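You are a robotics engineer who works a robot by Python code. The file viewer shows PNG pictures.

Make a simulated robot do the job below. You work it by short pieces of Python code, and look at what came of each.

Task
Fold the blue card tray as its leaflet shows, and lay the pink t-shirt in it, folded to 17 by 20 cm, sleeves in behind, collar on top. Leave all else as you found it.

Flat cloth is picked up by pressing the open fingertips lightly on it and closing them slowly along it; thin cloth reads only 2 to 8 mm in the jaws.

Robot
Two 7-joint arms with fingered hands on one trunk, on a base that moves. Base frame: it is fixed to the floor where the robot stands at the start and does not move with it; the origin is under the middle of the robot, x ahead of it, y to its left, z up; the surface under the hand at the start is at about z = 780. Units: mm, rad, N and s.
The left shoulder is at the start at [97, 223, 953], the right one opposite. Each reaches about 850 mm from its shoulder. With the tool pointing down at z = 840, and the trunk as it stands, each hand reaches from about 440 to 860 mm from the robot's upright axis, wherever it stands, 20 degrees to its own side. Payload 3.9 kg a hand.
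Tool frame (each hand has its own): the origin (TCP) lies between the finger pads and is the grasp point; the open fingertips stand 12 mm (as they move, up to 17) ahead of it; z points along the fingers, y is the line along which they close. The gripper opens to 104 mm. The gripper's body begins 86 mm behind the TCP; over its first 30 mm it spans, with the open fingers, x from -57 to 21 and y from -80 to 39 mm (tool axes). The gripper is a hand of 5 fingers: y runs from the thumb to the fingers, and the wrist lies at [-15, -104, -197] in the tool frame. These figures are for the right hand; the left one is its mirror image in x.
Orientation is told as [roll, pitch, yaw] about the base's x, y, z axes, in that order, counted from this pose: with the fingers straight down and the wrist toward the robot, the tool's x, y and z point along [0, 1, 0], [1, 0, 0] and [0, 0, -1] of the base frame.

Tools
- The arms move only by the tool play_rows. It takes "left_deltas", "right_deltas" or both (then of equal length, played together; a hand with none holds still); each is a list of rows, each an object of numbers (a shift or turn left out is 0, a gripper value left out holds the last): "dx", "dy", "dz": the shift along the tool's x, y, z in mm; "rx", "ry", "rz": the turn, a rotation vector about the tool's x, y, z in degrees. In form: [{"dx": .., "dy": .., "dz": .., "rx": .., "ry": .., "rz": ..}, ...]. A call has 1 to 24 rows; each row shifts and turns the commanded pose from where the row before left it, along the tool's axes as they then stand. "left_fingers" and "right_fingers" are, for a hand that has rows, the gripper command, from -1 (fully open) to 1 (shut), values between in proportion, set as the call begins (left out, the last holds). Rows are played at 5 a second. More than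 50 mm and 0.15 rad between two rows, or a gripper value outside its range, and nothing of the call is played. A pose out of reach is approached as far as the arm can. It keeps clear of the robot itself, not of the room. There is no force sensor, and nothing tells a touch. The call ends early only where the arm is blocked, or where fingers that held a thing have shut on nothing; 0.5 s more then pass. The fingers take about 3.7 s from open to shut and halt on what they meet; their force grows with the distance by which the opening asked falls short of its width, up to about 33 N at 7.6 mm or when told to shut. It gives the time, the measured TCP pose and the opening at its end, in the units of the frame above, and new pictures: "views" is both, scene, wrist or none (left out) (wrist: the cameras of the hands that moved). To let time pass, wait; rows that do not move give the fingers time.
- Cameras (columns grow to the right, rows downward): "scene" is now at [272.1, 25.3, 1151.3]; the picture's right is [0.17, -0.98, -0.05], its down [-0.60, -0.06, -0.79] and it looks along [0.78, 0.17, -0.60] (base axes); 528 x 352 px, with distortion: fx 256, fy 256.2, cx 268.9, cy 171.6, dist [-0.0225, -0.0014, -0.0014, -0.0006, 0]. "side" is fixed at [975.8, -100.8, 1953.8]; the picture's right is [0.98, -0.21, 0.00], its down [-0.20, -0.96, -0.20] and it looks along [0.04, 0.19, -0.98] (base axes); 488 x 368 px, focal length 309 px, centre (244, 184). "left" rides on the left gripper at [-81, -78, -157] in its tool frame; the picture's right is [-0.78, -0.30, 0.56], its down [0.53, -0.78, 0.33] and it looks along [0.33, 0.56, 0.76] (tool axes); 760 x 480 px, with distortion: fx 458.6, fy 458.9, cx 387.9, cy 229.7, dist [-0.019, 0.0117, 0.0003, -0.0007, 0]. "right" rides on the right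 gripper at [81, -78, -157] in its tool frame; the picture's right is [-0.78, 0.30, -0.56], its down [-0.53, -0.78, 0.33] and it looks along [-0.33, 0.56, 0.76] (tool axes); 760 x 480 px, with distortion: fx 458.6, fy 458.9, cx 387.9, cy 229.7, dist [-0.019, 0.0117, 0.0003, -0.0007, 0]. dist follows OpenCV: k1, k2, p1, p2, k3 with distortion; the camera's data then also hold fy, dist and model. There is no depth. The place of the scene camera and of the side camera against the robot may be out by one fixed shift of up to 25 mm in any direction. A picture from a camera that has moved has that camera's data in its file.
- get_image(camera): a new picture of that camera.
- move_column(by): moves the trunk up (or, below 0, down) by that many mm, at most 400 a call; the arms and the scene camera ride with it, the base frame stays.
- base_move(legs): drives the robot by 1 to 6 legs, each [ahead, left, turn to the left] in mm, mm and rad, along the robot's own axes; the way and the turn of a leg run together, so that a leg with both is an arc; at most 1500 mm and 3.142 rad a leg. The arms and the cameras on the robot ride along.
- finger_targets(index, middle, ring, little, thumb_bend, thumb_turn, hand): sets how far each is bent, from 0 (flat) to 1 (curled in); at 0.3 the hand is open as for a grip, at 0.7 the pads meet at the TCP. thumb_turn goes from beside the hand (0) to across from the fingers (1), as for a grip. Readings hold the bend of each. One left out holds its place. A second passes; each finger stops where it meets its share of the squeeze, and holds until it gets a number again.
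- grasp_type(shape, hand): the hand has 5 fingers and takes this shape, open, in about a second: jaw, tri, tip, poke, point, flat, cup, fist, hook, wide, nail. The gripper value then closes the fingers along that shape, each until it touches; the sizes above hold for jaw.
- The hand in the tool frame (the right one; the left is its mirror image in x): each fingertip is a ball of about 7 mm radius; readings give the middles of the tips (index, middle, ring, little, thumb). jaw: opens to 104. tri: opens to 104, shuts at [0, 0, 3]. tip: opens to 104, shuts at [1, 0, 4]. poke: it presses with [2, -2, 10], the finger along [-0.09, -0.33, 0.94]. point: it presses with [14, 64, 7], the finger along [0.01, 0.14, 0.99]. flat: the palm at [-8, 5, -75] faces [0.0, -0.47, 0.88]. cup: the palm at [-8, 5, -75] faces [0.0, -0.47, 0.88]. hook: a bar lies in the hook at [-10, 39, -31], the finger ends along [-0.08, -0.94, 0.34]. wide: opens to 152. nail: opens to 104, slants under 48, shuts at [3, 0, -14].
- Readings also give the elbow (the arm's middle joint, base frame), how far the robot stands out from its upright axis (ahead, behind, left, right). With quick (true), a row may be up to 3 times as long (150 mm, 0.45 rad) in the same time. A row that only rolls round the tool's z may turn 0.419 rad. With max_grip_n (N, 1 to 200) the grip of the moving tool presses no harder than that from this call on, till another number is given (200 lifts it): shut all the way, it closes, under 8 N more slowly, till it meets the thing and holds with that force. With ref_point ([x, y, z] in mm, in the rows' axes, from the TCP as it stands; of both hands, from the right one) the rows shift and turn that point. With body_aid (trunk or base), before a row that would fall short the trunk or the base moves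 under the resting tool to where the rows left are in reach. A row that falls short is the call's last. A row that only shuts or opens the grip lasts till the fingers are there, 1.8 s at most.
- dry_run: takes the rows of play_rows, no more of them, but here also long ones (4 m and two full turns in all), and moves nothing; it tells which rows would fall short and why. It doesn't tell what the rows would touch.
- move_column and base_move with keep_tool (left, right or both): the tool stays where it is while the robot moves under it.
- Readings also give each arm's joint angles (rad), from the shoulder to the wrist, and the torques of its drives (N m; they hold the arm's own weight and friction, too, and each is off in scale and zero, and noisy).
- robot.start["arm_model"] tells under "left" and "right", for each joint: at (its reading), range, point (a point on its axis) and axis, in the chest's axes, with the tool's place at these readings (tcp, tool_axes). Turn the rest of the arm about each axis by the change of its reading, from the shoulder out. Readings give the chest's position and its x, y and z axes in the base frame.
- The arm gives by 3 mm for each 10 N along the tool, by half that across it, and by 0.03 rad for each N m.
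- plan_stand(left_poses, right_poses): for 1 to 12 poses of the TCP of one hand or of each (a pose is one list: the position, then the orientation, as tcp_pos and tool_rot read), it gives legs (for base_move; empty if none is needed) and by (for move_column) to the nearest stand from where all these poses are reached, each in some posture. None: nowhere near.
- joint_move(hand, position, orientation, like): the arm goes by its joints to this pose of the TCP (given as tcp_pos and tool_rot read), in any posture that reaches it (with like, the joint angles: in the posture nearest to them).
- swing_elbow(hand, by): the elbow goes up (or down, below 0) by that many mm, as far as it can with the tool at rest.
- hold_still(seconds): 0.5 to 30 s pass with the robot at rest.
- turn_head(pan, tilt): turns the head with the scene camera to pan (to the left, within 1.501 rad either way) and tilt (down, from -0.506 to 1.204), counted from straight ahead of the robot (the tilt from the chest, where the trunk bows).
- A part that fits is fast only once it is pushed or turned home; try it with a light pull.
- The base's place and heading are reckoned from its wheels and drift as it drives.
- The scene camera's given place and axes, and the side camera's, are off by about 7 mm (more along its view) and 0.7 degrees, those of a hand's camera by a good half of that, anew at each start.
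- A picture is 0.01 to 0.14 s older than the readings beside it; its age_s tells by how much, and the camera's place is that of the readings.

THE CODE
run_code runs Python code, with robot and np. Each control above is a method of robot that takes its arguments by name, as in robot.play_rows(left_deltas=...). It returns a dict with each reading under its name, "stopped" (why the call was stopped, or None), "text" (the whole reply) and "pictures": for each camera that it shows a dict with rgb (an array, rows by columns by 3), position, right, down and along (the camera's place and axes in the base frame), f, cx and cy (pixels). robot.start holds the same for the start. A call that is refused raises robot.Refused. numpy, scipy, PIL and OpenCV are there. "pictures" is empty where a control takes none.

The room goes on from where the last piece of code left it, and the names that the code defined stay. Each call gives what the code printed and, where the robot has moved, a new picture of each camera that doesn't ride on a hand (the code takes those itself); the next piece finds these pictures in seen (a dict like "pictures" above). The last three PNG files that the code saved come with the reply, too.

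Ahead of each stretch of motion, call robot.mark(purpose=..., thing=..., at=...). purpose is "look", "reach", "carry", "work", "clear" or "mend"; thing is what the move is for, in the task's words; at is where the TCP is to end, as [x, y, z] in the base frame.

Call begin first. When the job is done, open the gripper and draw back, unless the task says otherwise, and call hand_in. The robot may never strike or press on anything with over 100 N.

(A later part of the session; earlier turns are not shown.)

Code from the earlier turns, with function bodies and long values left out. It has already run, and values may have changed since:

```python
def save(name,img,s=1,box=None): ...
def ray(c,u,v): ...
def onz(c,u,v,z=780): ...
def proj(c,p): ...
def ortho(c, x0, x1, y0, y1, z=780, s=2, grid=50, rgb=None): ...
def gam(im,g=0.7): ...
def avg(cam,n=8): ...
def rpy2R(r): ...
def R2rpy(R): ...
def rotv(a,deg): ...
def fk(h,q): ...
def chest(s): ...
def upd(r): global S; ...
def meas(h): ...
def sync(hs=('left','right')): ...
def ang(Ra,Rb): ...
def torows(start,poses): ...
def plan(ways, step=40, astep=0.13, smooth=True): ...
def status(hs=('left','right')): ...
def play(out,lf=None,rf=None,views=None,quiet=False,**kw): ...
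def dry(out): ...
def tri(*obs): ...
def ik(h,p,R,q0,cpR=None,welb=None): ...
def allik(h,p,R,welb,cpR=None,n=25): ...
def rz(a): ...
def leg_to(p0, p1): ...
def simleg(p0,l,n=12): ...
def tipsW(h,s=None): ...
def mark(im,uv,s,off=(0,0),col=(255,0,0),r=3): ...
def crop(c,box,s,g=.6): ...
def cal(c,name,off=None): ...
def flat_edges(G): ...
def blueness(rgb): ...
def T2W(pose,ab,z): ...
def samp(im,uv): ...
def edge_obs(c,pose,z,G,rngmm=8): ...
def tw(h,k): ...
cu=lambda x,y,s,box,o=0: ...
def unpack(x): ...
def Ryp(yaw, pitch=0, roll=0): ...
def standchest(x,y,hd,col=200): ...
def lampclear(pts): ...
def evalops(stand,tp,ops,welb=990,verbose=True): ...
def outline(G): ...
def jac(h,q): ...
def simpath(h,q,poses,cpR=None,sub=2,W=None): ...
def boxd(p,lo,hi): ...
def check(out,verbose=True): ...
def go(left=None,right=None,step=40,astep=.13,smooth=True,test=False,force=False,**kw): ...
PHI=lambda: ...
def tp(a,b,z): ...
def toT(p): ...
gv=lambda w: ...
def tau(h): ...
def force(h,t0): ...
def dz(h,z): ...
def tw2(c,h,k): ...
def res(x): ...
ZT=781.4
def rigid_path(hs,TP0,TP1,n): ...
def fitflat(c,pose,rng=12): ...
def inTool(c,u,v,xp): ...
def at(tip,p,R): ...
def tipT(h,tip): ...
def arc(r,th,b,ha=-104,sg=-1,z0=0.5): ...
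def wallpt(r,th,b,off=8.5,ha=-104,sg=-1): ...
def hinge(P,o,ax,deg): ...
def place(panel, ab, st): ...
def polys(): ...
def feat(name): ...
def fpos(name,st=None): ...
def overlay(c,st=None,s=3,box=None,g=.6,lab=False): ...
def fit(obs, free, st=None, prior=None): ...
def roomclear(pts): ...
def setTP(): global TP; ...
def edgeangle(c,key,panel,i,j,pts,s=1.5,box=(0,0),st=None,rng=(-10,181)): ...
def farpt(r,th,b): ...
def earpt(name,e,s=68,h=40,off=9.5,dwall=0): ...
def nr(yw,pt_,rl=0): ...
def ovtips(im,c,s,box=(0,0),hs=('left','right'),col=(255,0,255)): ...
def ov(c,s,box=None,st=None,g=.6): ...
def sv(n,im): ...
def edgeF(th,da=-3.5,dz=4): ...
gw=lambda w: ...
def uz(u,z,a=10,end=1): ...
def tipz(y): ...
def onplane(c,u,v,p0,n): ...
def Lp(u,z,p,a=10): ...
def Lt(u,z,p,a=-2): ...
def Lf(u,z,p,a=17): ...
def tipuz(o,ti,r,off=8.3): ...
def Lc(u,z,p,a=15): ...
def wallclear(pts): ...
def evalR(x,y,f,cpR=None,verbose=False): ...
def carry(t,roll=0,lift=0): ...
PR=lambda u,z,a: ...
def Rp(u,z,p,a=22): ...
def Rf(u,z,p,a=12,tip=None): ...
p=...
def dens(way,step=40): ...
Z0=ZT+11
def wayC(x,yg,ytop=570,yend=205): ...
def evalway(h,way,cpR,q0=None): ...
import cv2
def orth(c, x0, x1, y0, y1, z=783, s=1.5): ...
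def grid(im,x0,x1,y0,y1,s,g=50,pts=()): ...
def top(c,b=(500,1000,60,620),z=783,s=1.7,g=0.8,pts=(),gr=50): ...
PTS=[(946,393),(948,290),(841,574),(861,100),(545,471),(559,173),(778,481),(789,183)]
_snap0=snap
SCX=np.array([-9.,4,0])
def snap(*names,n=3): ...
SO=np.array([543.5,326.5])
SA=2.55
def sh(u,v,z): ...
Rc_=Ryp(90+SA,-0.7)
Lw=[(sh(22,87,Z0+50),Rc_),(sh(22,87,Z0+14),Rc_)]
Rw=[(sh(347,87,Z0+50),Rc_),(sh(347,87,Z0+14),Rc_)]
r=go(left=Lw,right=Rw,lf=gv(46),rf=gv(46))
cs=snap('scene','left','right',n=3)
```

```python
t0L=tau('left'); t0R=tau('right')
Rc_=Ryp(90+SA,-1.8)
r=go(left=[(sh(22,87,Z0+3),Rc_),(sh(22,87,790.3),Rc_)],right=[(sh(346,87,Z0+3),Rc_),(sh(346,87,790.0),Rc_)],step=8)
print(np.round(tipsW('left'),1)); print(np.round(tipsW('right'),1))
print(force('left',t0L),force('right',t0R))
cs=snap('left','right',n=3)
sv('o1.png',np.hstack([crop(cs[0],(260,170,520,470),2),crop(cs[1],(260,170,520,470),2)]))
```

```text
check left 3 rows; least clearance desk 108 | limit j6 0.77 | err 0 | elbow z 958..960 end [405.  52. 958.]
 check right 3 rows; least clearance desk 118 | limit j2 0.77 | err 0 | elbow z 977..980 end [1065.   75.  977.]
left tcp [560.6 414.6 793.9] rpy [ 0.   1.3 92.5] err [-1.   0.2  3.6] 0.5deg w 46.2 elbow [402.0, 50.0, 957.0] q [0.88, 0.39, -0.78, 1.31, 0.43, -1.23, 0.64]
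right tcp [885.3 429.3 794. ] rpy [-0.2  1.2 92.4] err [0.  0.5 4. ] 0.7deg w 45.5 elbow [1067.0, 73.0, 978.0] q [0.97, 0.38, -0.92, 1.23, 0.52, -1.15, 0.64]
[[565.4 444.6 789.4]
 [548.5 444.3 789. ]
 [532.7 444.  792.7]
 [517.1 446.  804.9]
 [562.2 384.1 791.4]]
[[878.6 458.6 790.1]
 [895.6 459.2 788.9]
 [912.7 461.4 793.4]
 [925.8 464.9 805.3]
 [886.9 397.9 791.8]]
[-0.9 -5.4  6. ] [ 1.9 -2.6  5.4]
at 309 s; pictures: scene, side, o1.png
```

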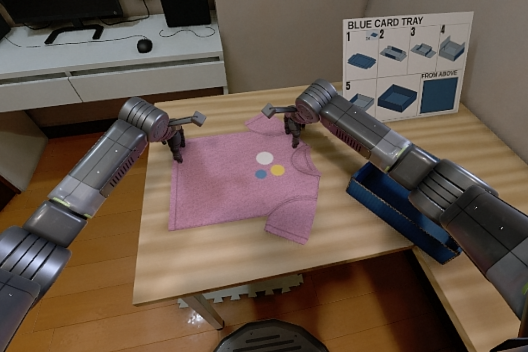

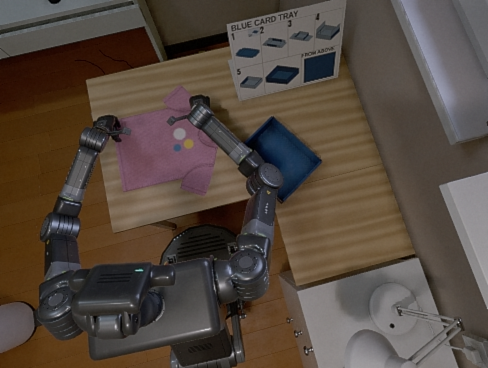

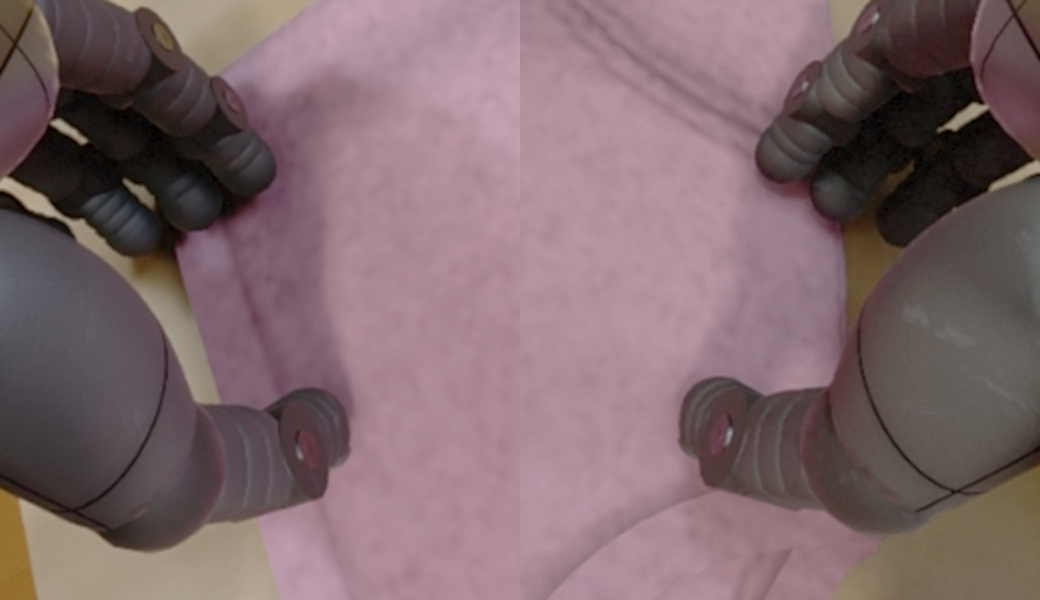

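```python
Rc_=Ryp(90+SA,0.6)
robot.mark(purpose='reach',thing='pink t-shirt, pinch at the far fold line',at=[float(v) for v in sh(346,87,790)])
r=go(left=[(sh(22,87,789.8),Rc_)],right=[(sh(346,87,789.5),Rc_)],step=8)
print(np.round(tipsW('left'),1)[[0,1,4]]); print(np.round(tipsW('right'),1)[[0,1,4]])
r=robot.play_rows(left_deltas=[{}],right_deltas=[{}],left_fingers=1,right_fingers=1); upd(r); print(r['stopped'],r['time_s'])
status()
print(np.round(tipsW('left'),1)[[0,1,4]]); print(np.round(tipsW('right'),1)[[0,1,4]])
cs=snap('left','right',n=3)
sv('o1.png',np.hstack([crop(cs[0],(260,170,520,470),2),crop(cs[1],(260,170,520,470),2)]))
```

```text
check left 1 rows; least clearance desk 104 | limit j2 0.80 | err 0 | elbow z 953..953 end [402.  46. 953.]
 check right 1 rows; least clearance desk 114 | limit j2 0.79 | err 0 | elbow z 972..972 end [1070.   69.  972.]
left tcp [561.2 414.1 793.4] rpy [-0.3 -0.9 92.5] err [-0.4 -0.3  3.6] 0.4deg w 46.2 elbow [399.0, 45.0, 953.0] q [0.85, 0.4, -0.78, 1.34, 0.4, -1.2, 0.66]
right tcp [884.7 428.9 793.7] rpy [ 0.  -1.  92.4] err [-0.6  0.1  4.2] 0.4deg w 46.5 elbow [1071.0, 68.0, 974.0] q [0.95, 0.39, -0.92, 1.26, 0.49, -1.12, 0.66]
[[566.  444.3 790.1]
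 [549.1 444.  789.6]
 [561.  383.2 789.8]]
[[878.  458.3 790.9]
 [894.6 460.  790. ]
 [887.1 397.7 790.5]]
None 312.4
left tcp [561.6 414.8 794.1] rpy [ 0.  -1.1 92.4] err [-0.   0.4  4.3] 0.5deg w 0.0 elbow [399.0, 46.0, 953.0] q [0.86, 0.4, -0.78, 1.34, 0.39, -1.2, 0.66]
right tcp [884.  428.6 793.7] rpy [ 0.  -1.  92.4] err [-1.3 -0.2  4.2] 0.4deg w 0.0 elbow [1070.0, 68.0, 973.0] q [0.95, 0.39, -0.92, 1.26, 0.49, -1.12, 0.66]
[[568.4 418.3 790.5]
 [549.8 415.7 789.1]
 [562.3 404.7 790.4]]
[[876.9 431.5 790.6]
 [895.1 432.1 788.9]
 [884.3 416.5 789.8]]
at 314 s; pictures: scene, side, o1.png
```

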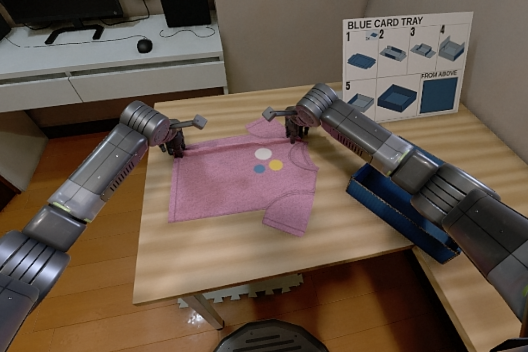

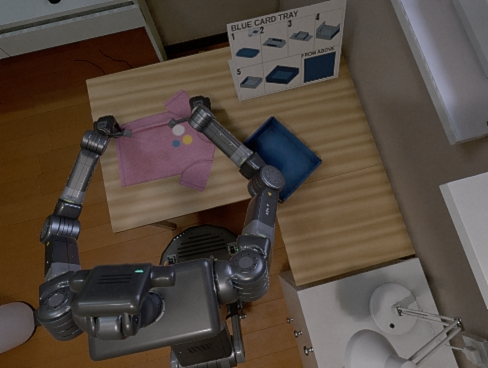

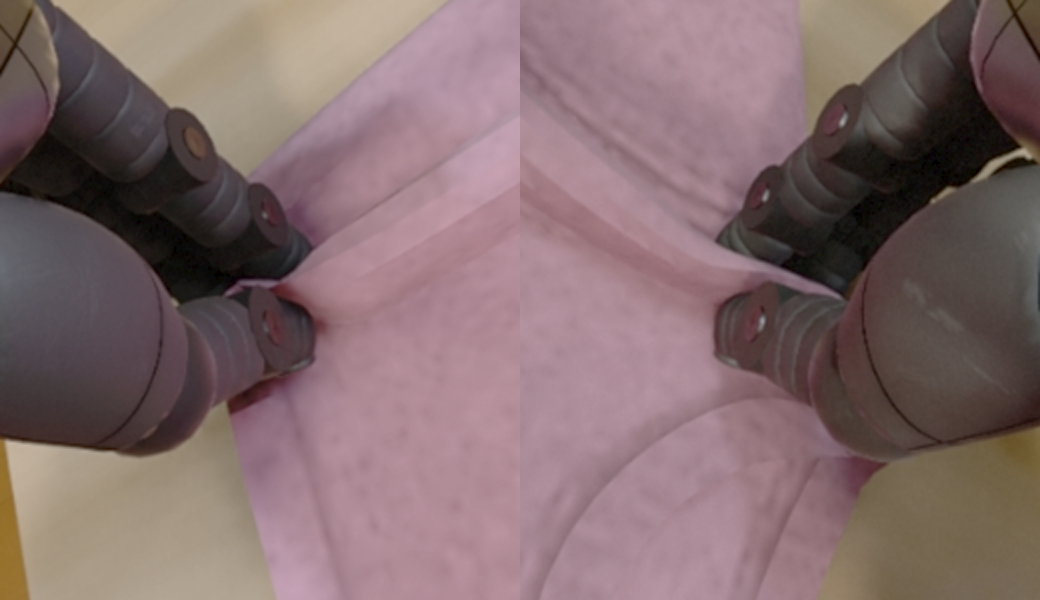

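```python
XL,XR=556,879.5
robot.mark(purpose='work',thing='pink t-shirt, turn face down with the first side folded in',at=[XR,570,1140])
Lw=[((561.6,416,Z0+15),Ryp(92.5,1)),((559,462,Z0+150),Ryp(91.5,10))]
Rw=[((885,430,Z0+15),Ryp(92.5,1)),((882.5,470,Z0+150),Ryp(91.5,10))]
r=go(left=Lw,right=Rw,step=[10,28]); print(r['stopped'])
cs=snap('scene','left','right',n=2)
sv('o1.png',cs[1]['rgb']); sv('o2.png',cs[2]['rgb']); sv('o3.png',crop(cs[0],(130,40,370,260),3,0.8))
```

```text
check left 8 rows; least clearance desk 107 | limit j6 0.71 | err 0 | elbow z 955..1009 end [ 401.   83. 1009.]
 check right 8 rows; least clearance desk 117 | limit j6 0.76 | err 0 | elbow z 975..1027 end [1071.  100. 1027.]
left tcp [557.8 460.7 943.7] rpy [ -0.3 -10.4  91.6] err [-1.2 -1.3  1.3] 0.5deg w 0.0 elbow [398.0, 82.0, 1005.0] q [1.06, 0.4, -0.7, 1.41, 0.42, -1.31, 0.6]
right tcp [883.3 469.1 944.3] rpy [ -0.3 -10.2  91.6] err [ 0.8 -0.9  1.9] 0.4deg w 0.0 elbow [1074.0, 98.0, 1027.0] q [1.15, 0.4, -0.86, 1.36, 0.5, -1.26, 0.66]
None
at 317 s; pictures: scene, side, o1.png, o2.png, o3.png
```

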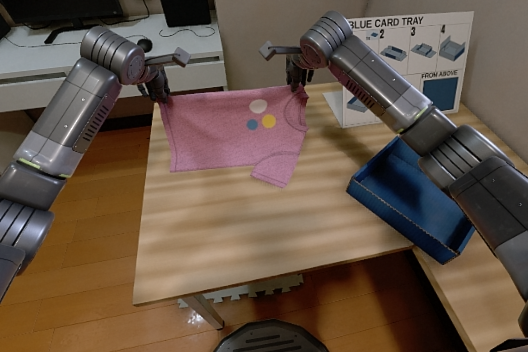

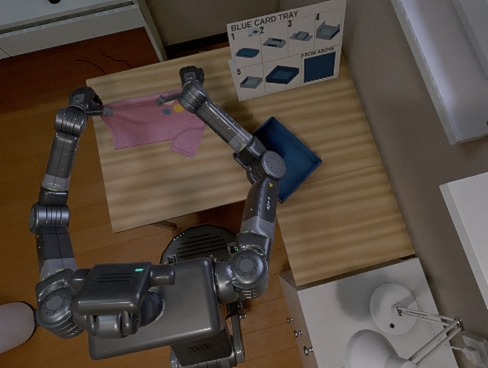

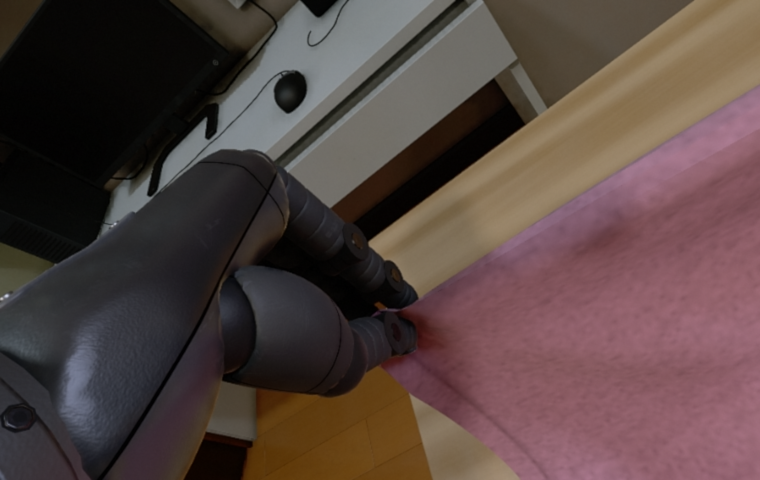

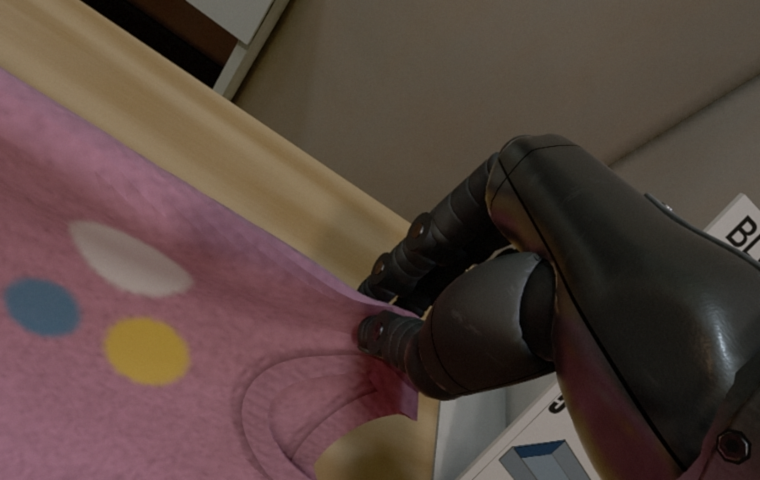

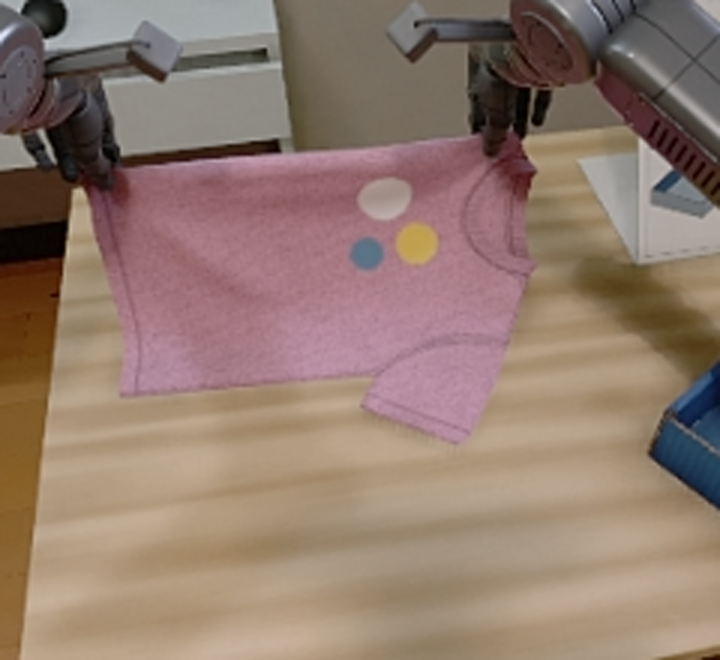

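```python
Lw=[((XL,575,Z0+352),Ryp(90,24))]; Rw=[((XR,575,Z0+352),Ryp(90,24))]
r=go(left=Lw,right=Rw,step=28,test=True)
if 'every row' in r['text']:
    r=go(left=Lw,right=Rw,step=28); print(r['stopped'])
    cs=snap('scene','left','right','side',n=2)
    sv('o1.png',np.hstack([cs[1]['rgb'],cs[2]['rgb']])); sv('o2.png',crop(cs[3],(70,30,270,230),4,0.7)); sv('o3.png',crop(cs[0],(130,0,370,220),3,0.8))
```

```text
check left 9 rows; least clearance desk 175 | limit j2 0.59 | err 0 | elbow z 1018..1146 end [ 465.  140. 1146.]
 check right 9 rows; least clearance desk 183 | limit j2 0.57 | err 0 | elbow z 1038..1156 end [1001.  145. 1156.]
dry: every row is in reach
left fingertips at the last pose, as now bent (base frame): [[563.0, 578.0, 1144.0], [544.0, 575.0, 1143.0], [529.0, 573.0, 1146.0], [513.0, 569.0, 1159.0], [556.0, 566.0, 1140.0]]
right fingertips at the last pose, as now bent (base frame): [[872.0, 577.0, 1145.0], [890.0, 577.0, 1145.0], [907.0, 573.0, 1148.0], [922.0, 570.0, 1159.0], [879.0, 564.0, 1140.0]]
 check left 9 rows; least clearance desk 175 | limit j2 0.59 | err 0 | elbow z 1018..1146 end [ 465.  140. 1146.]
 check right 9 rows; least clearance desk 183 | limit j2 0.57 | err 0 | elbow z 1038..1156 end [1001.  145. 1156.]
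left tcp [ 555.7  572.6 1146.8] rpy [ -0.2 -24.4  90.1] err [-0.3 -2.4  2.4] 0.4deg w 0.0 elbow [459.0, 138.0, 1141.0] q [1.53, 0.2, -0.66, 0.84, 0.46, -1.09, 0.35]
right tcp [ 879.3  573.2 1146.8] rpy [ -0.4 -24.3  90.3] err [-0.2 -1.8  2.4] 0.5deg w 0.0 elbow [1003.0, 144.0, 1152.0] q [1.56, 0.18, -0.78, 0.83, 0.48, -1.09, 0.46]
None
at 321 s; pictures: scene, side, o1.png, o2.png, o3.png
```

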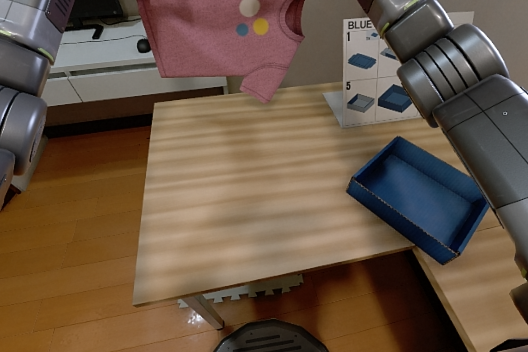

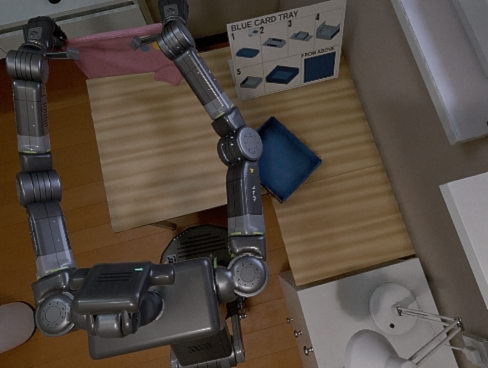

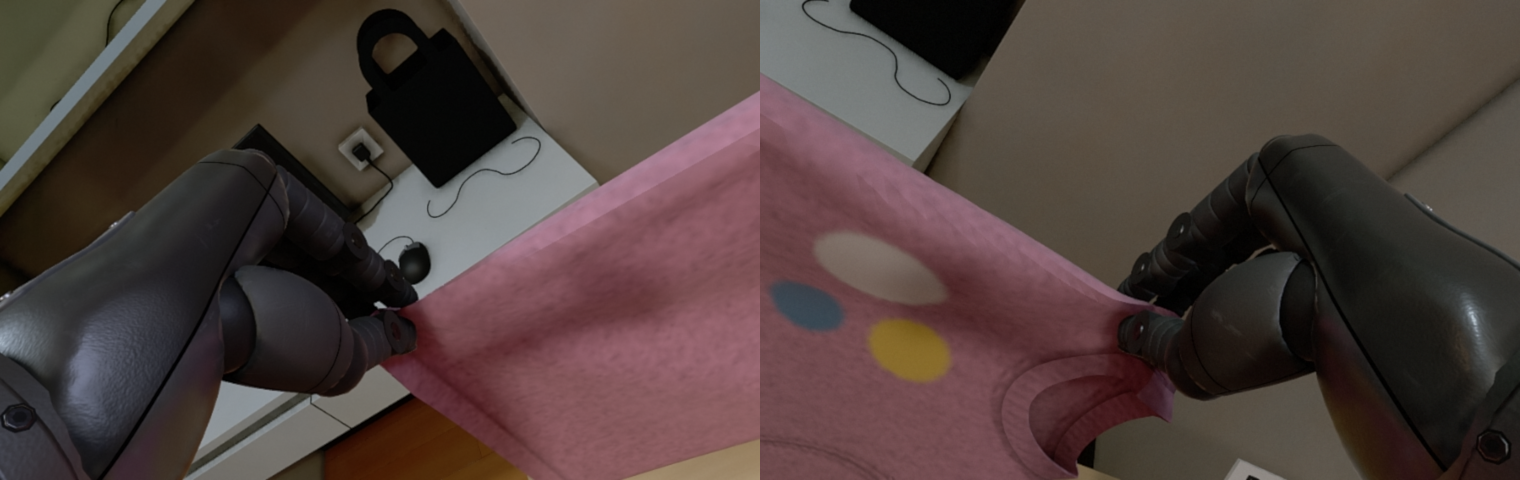

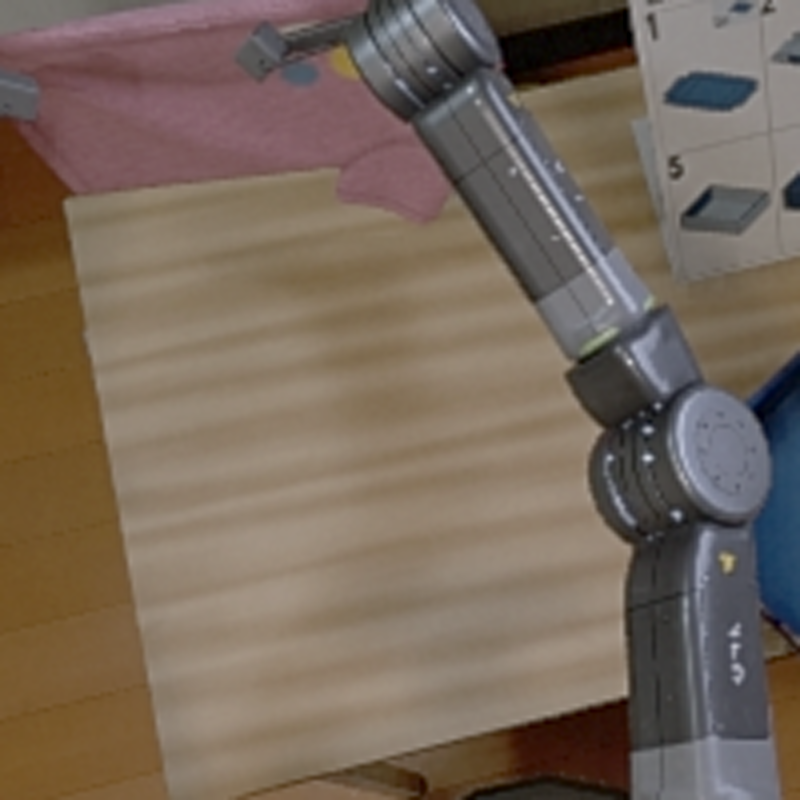

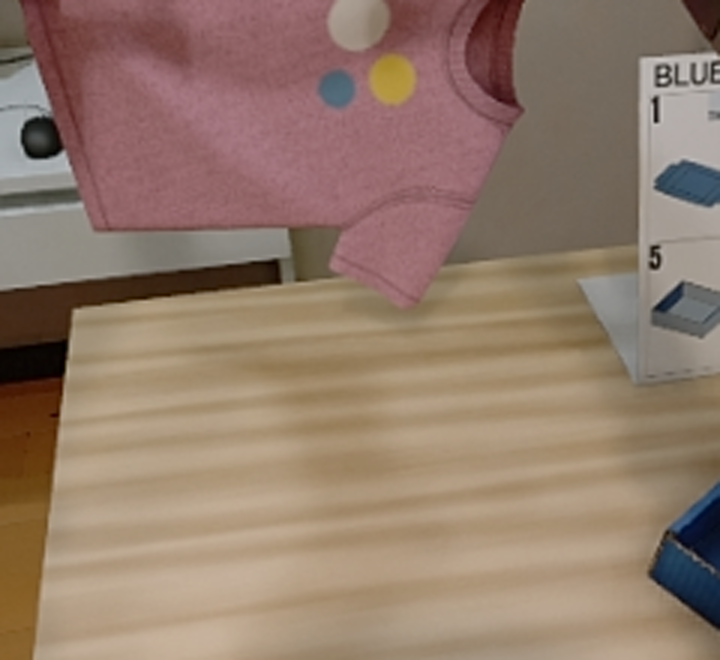

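```python
def ray(c,u,v):
    p=onz(c,u,v,700); o=np.array(c['position']); d=p-o; return o,d/np.linalg.norm(d)
def ony(c,u,v,y):
    o,d=ray(c,u,v); return o+d*(y-o[1])/d[1]
for nm,(u,v),(u2,v2) in [('hem corner',(95,229),(82,194)),('sleeve tip',(410,309),(432,222)),('sleeve low',(330,268),(338,200)),('armpit',(342,226),(340,168))]:
    a=(130+u/3,v/3); b=(70+u2/4,30+v2/4)
    print(nm,ony(cs[0],*a,570).round(0), tri((cs[0],*a),(cs[3],*b)))
sv('o1.png',crop(cs[2],(180,230,460,480),3.5,0.55)); sv('o2.png',crop(cs[1],(330,230,610,480),3.5,0.55))
```

```text
Traceback (most recent call last):
  File "code163", line 2, in ray
    p=onz(c,u,v,700); o=np.array(c['position']); d=p-o; return o,d/np.linalg.norm(d)
  File "code2", line 11, in onz
    o,d=ray(c,u,v); return o+d*(z-o[2])/d[2]
        ~~~^^^^^^^
  File "code163", line 2, in ray
    p=onz(c,u,v,700); o=np.array(c['position']); d=p-o; return o,d/np.linalg.norm(d)
  File "code2", line 11, in onz
    o,d=ray(c,u,v); return o+d*(z-o[2])/d[2]
        ~~~^^^^^^^
RecursionError: maximum recursion depth exceeded
at 321 s; pictures: none, as the robot has not moved
```

```python
def ray(c,u,v):
    K=np.array([[c['f'],0,c['cx']],[0,c.get('fy',c['f']),c['cy']],[0,0,1.]])
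    x,y=cv2.undistortPoints(np.array([[[u,v]]],float),K,np.array(c.get('dist',np.zeros(5)),float))[0,0]
    d=np.array(c['along'])+x*np.array(c['right'])+y*np.array(c['down'])
    return np.array(c['position'],float),d/np.linalg.norm(d)
p=np.array([800,300,783.]); print(onz(cs[0],*np.ravel(proj(cs[0],p))[:2],783))
for nm,(u,v),(u2,v2) in [('hem corner',(95,229),(82,194)),('sleeve tip',(410,309),(432,222)),('sleeve low',(330,268),(338,200)),('armpit',(342,226),(340,168))]:
    a=(130+u/3,v/3); b=(70+u2/4,30+v2/4)
    print(nm,ony(cs[0],*a,570).round(0), tri((cs[0],*a),(cs[3],*b)))
sv('o1.png',crop(cs[2],(180,230,460,480),3.5,0.55)); sv('o2.png',crop(cs[1],(330,230,610,480),3.5,0.55))
```

```text
Traceback (most recent call last):
  File "code164", line 6, in <module>
    p=np.array([800,300,783.]); print(onz(cs[0],*np.ravel(proj(cs[0],p))[:2],783))
                                                 ~~~~~~~~^^^^^^^^^^^^^^^
ValueError: setting an array element with a sequence. The requested array has an inhomogeneous shape after 2 dimensions. The detected shape was (2, 1) + inhomogeneous part.
at 321 s; pictures: none, as the robot has not moved
```

```python
p=np.array([800,300,783.]); print(onz(cs[0],*proj(cs[0],p)[0][0],783))
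for nm,(u,v),(u2,v2) in [('hem corner',(95,229),(82,194)),('sleeve tip',(410,309),(432,222)),('sleeve low',(330,268),(338,200)),('armpit',(342,226),(340,168))]:
    a=(130+u/3,v/3); b=(70+u2/4,30+v2/4)
    print(nm,ony(cs[0],*a,570).round(0), tri((cs[0],*a),(cs[3],*b)))
sv('o1.png',crop(cs[2],(180,230,460,480),3.5,0.55)); sv('o2.png',crop(cs[1],(330,230,610,480),3.5,0.55))
```

```text
[800. 300. 783.]
hem corner [538. 570. 935.] (array([533.1, 589.3, 923.3]), array([1.2, 1.2]))
sleeve tip [830. 570. 818.] (array([829.8, 554.5, 828.4]), array([1.8, 1.8]))
sleeve low [749. 570. 875.] (array([751.1, 567. , 876. ]), array([2.2, 2.2]))
armpit [764. 570. 920.] (array([766.1, 572.5, 917.6]), array([2., 2.]))
at 321 s; pictures: o1.png, o2.png
```

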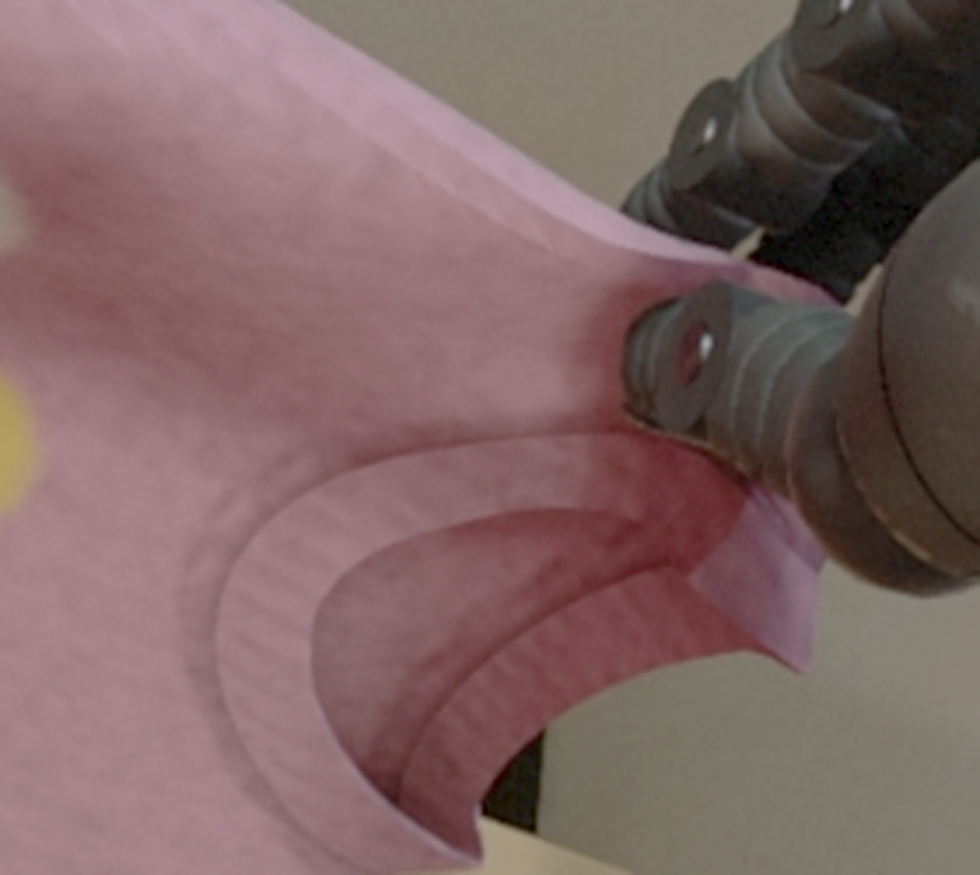

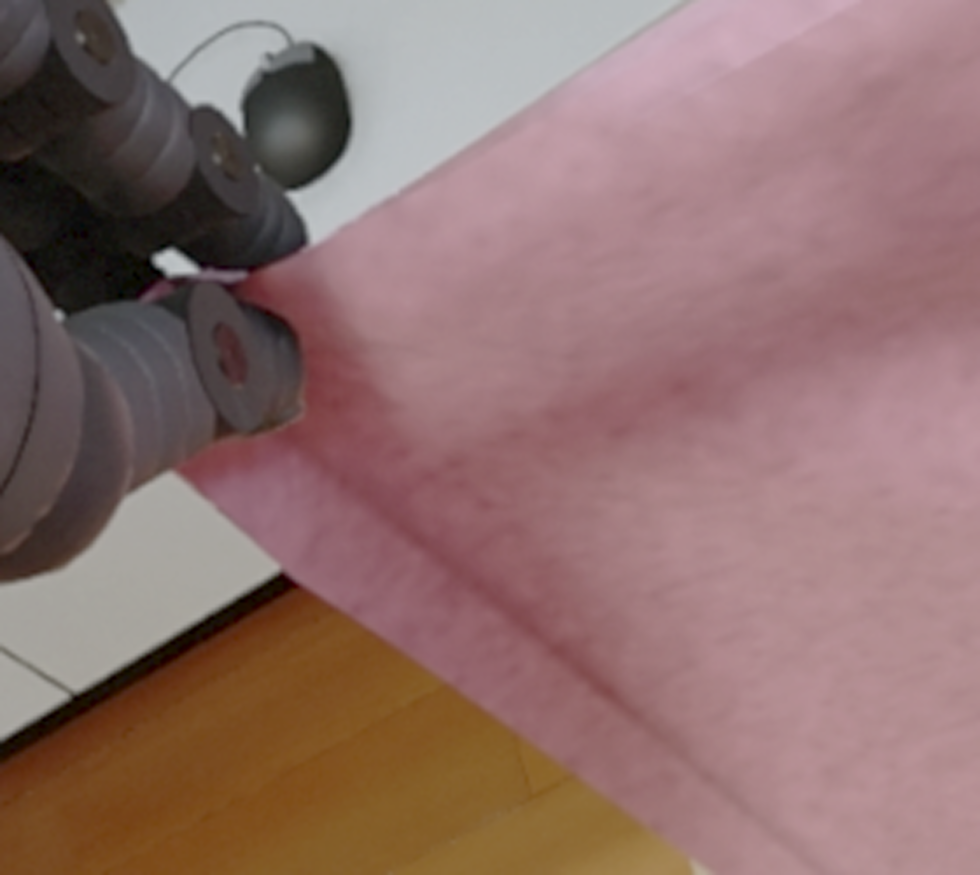

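```python
_rc0=roomclear
def roomclear(pts):
    d=_rc0(pts)
    seg=np.vstack([np.linspace(pts[i],pts[j],8) for i,j in((1,3),(3,4),(4,5))])
    q=np.array([toT(p) for p in seg]); e=np.maximum(np.abs(q[:,:2])-[104,127],0); ez=np.maximum(seg[:,2]-(ZT+64),0)
    d['tray']=np.sqrt((e**2).sum(1)+ez**2).min()-60
    return d
print(toT(np.array([990,229,782.])))
def both(pts): return [((XL,y,z),Ryp(90,p)) for y,z,p in pts],[((XR,y,z),Ryp(90,p)) for y,z,p in pts]
Lw,Rw=both([(560,1103,24),(500,1066,24),(250,826,20),(218,800,18)])
r=go(left=Lw,right=Rw,step=25,test=True)
if 'every row' in r['text']:
    Lw,Rw=both([(560,1103,24),(500,1066,24),(350,922,22)])
    r=go(left=Lw,right=Rw,step=[20,20,25]); print(r['stopped'])
    cs=snap('scene','left','right','side',n=2)
    sv('o1.png',np.hstack([cs[1]['rgb'],cs[2]['rgb']])); sv('o2.png',crop(cs[3],(70,30,270,230),4,0.7)); sv('o3.png',crop(cs[0],(130,40,370,260),3,0.8))
```

```text
[[-104.1  127.8    0.6]]
Traceback (most recent call last):
  File "code166", line 11, in <module>
    r=go(left=Lw,right=Rw,step=25,test=True)
  File "code20", line 24, in go
    out=plan(w,step,astep,smooth); ok=check(out,verbose=test or not kw.get('quiet'))
                                      ~~~~~^^^^^^^^^^^^^^^^^^^^^^^^^^^^^^^^^^^^^^^^^
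  File "code20", line 15, in check
    cl=[roomclear(x[1]) for x in o]; mn={k:int(min(c[k] for c in cl)) for k in cl[0]}; k=min(mn,key=mn.get)
        ~~~~~~~~~^^^^^^
  File "code166", line 5, in roomclear
    q=np.array([toT(p) for p in seg]); e=np.maximum(np.abs(q[:,:2])-[104,127],0); ez=np.maximum(seg[:,2]-(ZT+64),0)
                                                    ~~~~~~~~~~~~~~~^~~~~~~~~~
ValueError: operands could not be broadcast together with shapes (24,1,3) (2,)
at 321 s; pictures: none, as the robot has not moved
```

```python
def roomclear(pts):
    d=_rc0(pts)
    seg=np.vstack([np.linspace(pts[i],pts[j],8) for i,j in((1,3),(3,4),(4,5))])
    q=toT(seg); e=np.maximum(np.abs(q[:,:2])-[104,127],0); ez=np.maximum(seg[:,2]-(ZT+64),0)
    d['tray']=np.sqrt((e**2).sum(1)+ez**2).min()-60
    return d
Lw,Rw=both([(560,1103,24),(500,1066,24),(250,826,20),(218,800,18)])
r=go(left=Lw,right=Rw,step=25,test=True)
if 'every row' in r['text']:
    Lw,Rw=both([(560,1103,24),(500,1066,24),(350,922,22)])
    r=go(left=Lw,right=Rw,step=[20,20,25]); print(r['stopped'])
    cs=snap('scene','left','right','side',n=2)
    sv('o1.png',np.hstack([cs[1]['rgb'],cs[2]['rgb']])); sv('o2.png',crop(cs[3],(70,30,270,230),4,0.7)); sv('o3.png',crop(cs[0],(130,40,370,260),3,0.8))
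```

```text
check left 21 rows; least clearance desk 92 | limit j4 0.29 | err 0 | elbow z 916..1123 end [ 302. -125.  916.]
 check right 21 rows; least clearance tray 37 | limit j4 0.30 | err 0 | elbow z 920..1132 end [1166.  -73.  920.]
dry: every row is in reach
left fingertips at the last pose, as now bent (base frame): [[563.0, 223.0, 797.0], [544.0, 221.0, 796.0], [529.0, 218.0, 799.0], [513.0, 216.0, 812.0], [556.0, 210.0, 795.0]]
right fingertips at the last pose, as now bent (base frame): [[874.0, 222.0, 798.0], [892.0, 222.0, 799.0], [909.0, 218.0, 801.0], [924.0, 216.0, 814.0], [881.0, 208.0, 795.0]]
 check left 16 rows; least clearance desk 140 | limit j4 0.51 | err 0 | elbow z 947..1131 end [335.  -9. 947.]
 check right 16 rows; least clearance tray 58 | limit j4 0.52 | err 0 | elbow z 964..1140 end [1134.   24.  964.]
left tcp [555.4 349.  922.8] rpy [  0.1 -22.4  90. ] err [-0.6 -1.   0.8] 0.4deg w 0.0 elbow [331.0, -9.0, 950.0] q [0.7, 0.63, -0.7, 2.01, 0.19, -1.3, 0.84]
right tcp [880.6 349.  923. ] rpy [ -0.5 -22.2  90.3] err [ 1.1 -1.   1. ] 0.5deg w 0.0 elbow [1139.0, 24.0, 973.0] q [0.85, 0.63, -0.9, 2.0, 0.17, -1.36, 1.0]
None
at 325 s; pictures: scene, side, o1.png, o2.png, o3.png
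```

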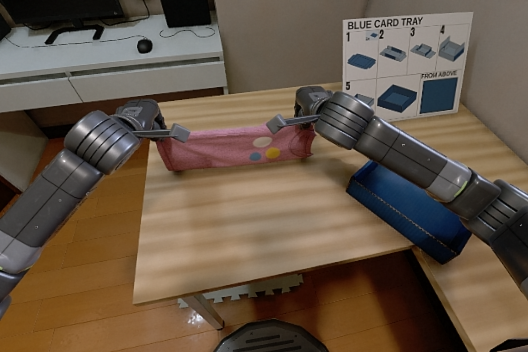

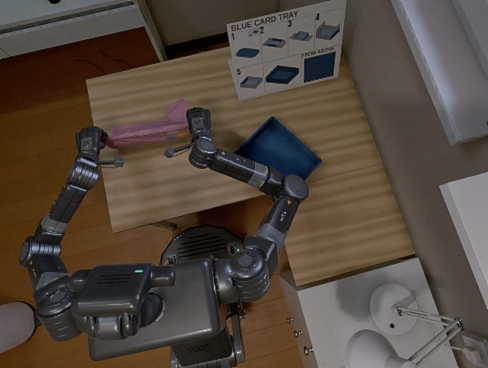

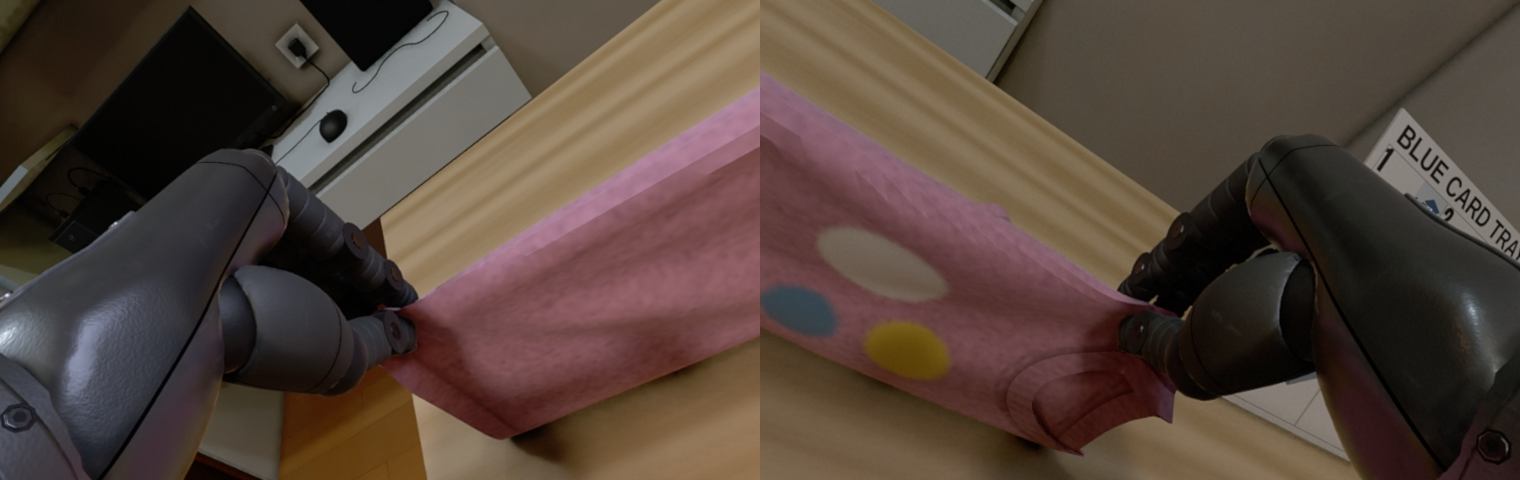

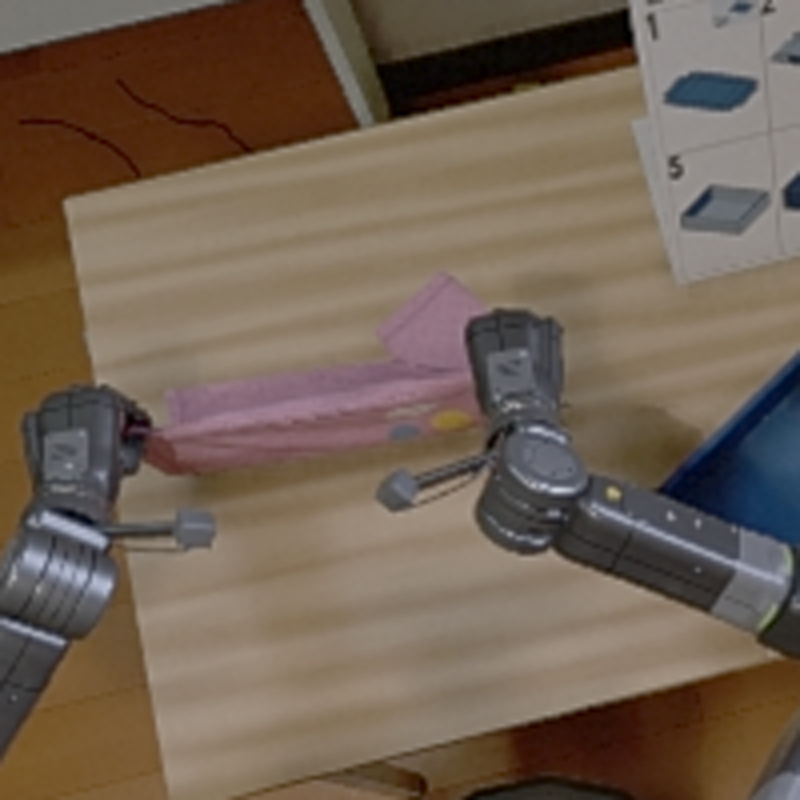

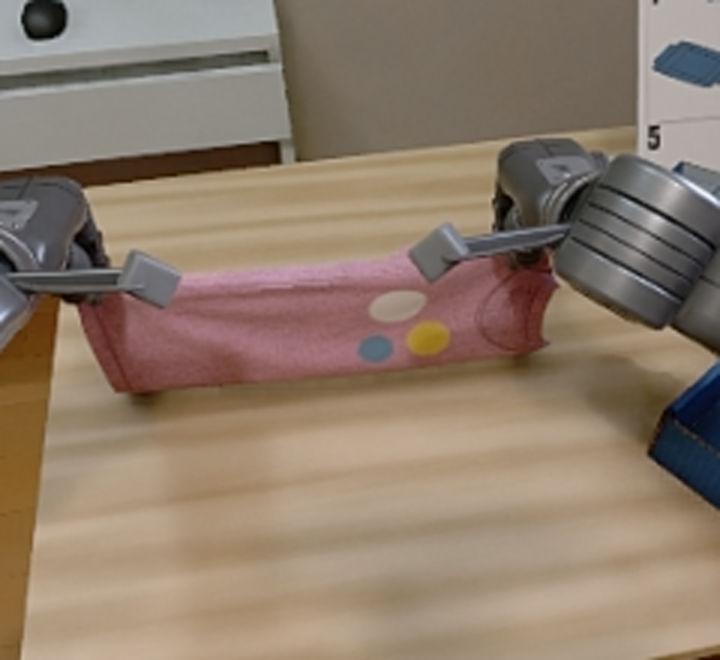

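```python
Lw,Rw=both([(250,828,20),(214,800,18)])
r=go(left=Lw,right=Rw,step=[22,15]); print(r['stopped'])
cs=snap('scene','left','right','side',n=3)
sv('o1.png',np.hstack([cs[1]['rgb'],cs[2]['rgb']])); sv('o2.png',top(cs[3])); sv('o3.png',top(cs[0]))
```

```text
check left 11 rows; least clearance desk 94 | limit j4 0.28 | err 0 | elbow z 919..944 end [ 299. -125.  919.]
 check right 11 rows; least clearance tray 40 | limit j4 0.30 | err 0 | elbow z 926..963 end [1169.  -70.  926.]
left tcp [555.5 213.6 799.5] rpy [ -0.1 -18.5  90.1] err [-0.5 -0.4 -0.5] 0.5deg w 0.0 elbow [299.0, -127.0, 917.0] q [0.24, 0.76, -0.76, 2.23, -0.14, -1.21, 1.06]
right tcp [880.3 213.6 801.2] rpy [ -0.4 -18.3  90.1] err [ 0.8 -0.4  1.2] 0.5deg w 0.0 elbow [1169.0, -73.0, 927.0] q [0.45, 0.74, -1.03, 2.22, -0.18, -1.35, 1.22]
None
at 329 s; pictures: scene, side, o1.png, o2.png, o3.png
```

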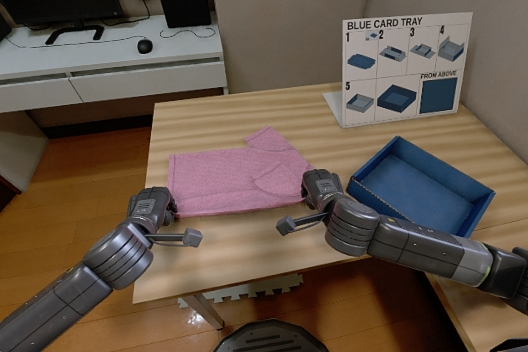

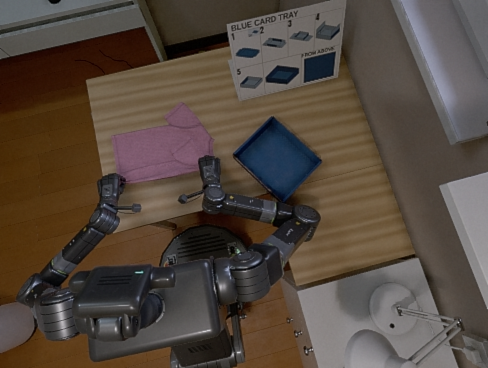

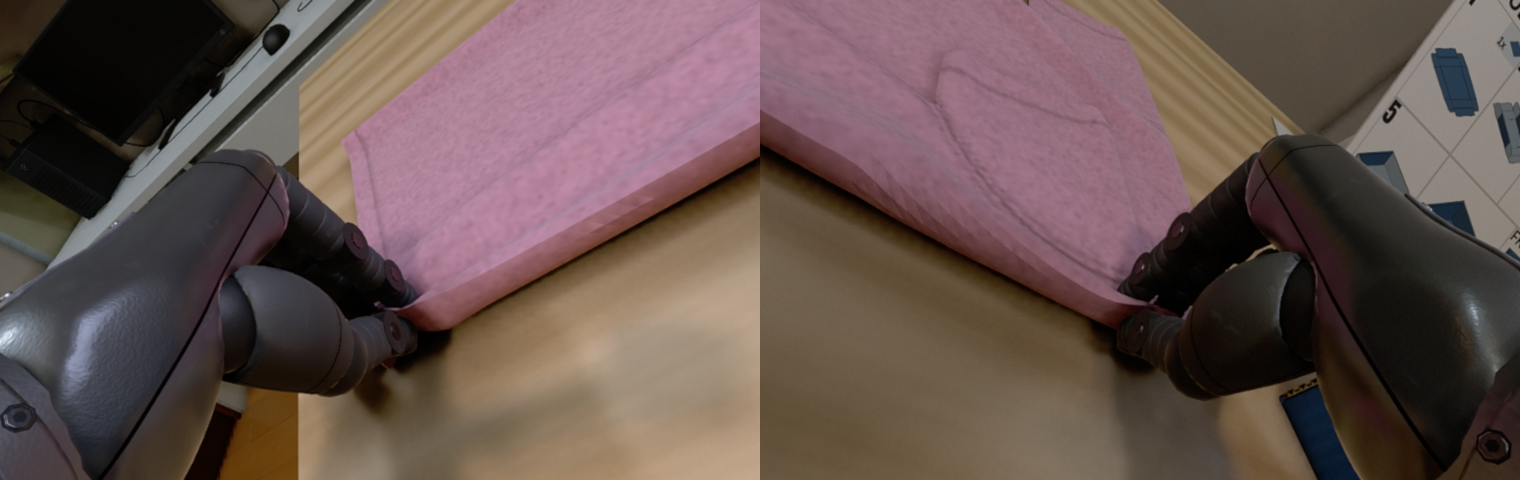

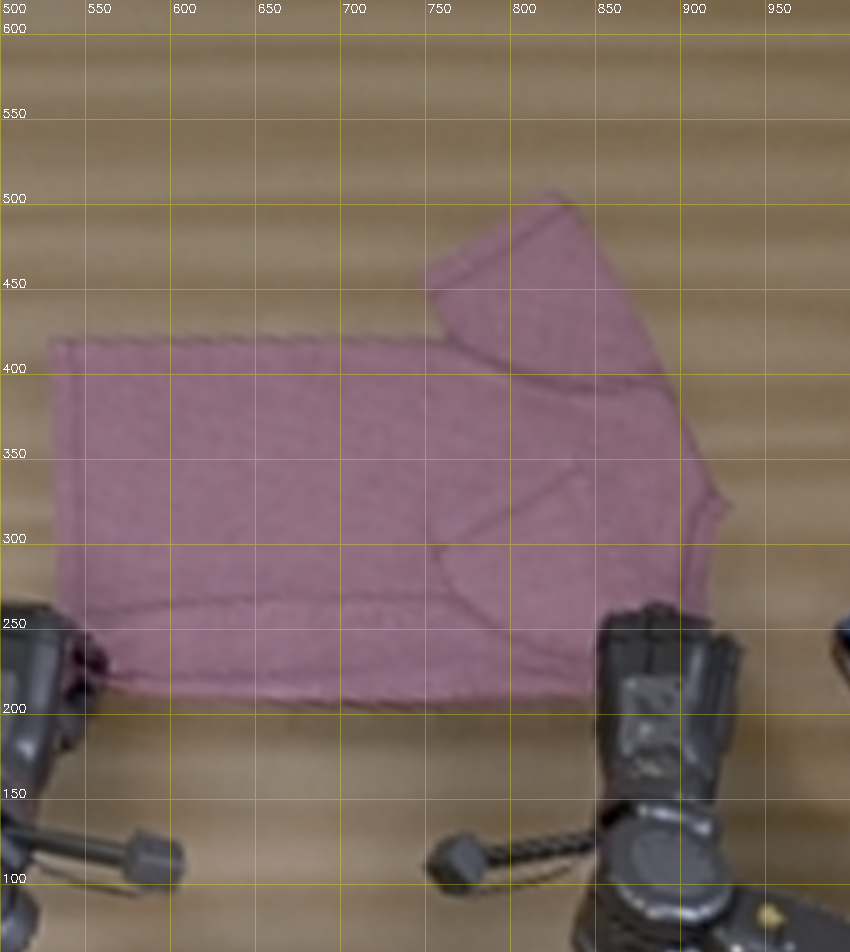

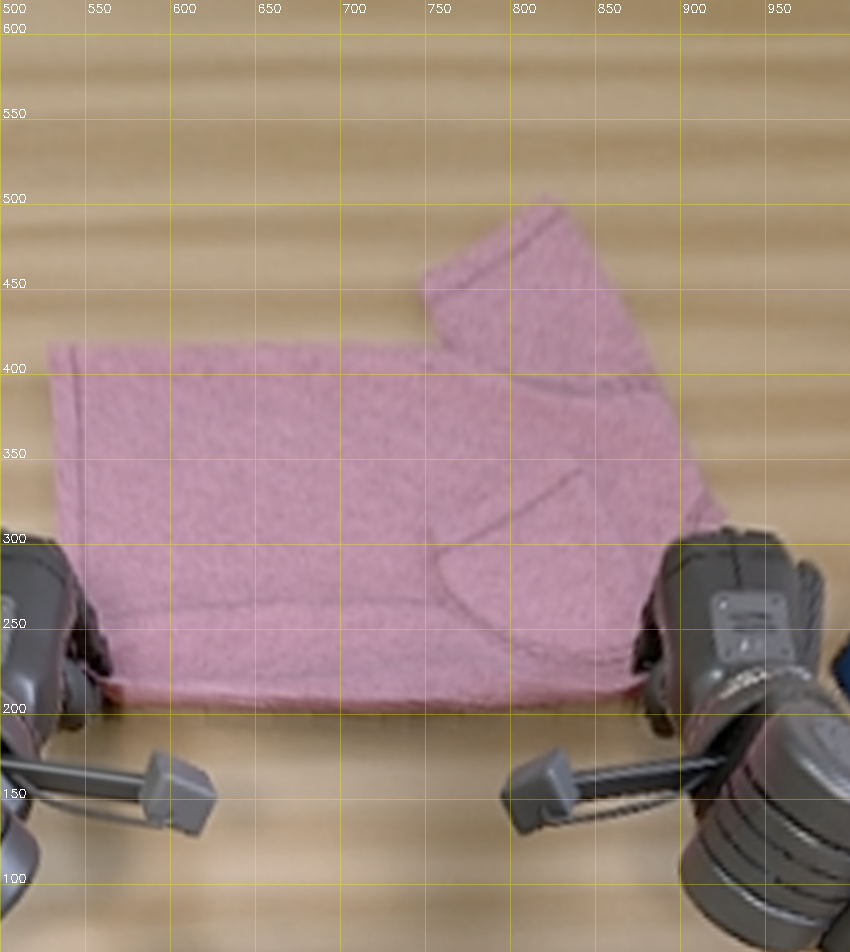

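```python
robot.mark(purpose='clear',thing='pink t-shirt',at=[XR,200,860])
Lw,Rw=both([(194,806,18),(192,822,16),(205,860,12)])
r=go(left=Lw,right=Rw,step=[3.5,8,20],lf=gv(36),rf=gv(36),smooth=False); print(r['stopped'])
cs=snap('scene','left','right','side',n=3)
sv('o1.png',np.hstack([cs[1]['rgb'],cs[2]['rgb']])); sv('o2.png',top(cs[3],(500,1000,100,560))); sv('o3.png',top(cs[0],(500,1000,100,560)))
```

```text
check left 12 rows; least clearance desk 95 | limit j4 0.16 | err 0 | elbow z 919..932 end [298. -91. 932.]
 check right 12 rows; least clearance tray 43 | limit j4 0.18 | err 0 | elbow z 925..939 end [1164.  -41.  939.]
left tcp [555.2 203.8 859.8] rpy [  0.1 -12.4  90.1] err [-0.8 -1.2 -0.2] 0.4deg w 36.5 elbow [296.0, -90.0, 931.0] q [0.39, 0.77, -0.7, 2.37, 0.14, -1.48, 0.97]
right tcp [880.6 204.7 860.7] rpy [ -0.4 -12.4  90.1] err [ 1.1 -0.3  0.7] 0.5deg w 37.5 elbow [1165.0, -42.0, 941.0] q [0.58, 0.72, -0.94, 2.35, 0.1, -1.58, 1.11]
None
at 332 s; pictures: scene, side, o1.png, o2.png, o3.png
```

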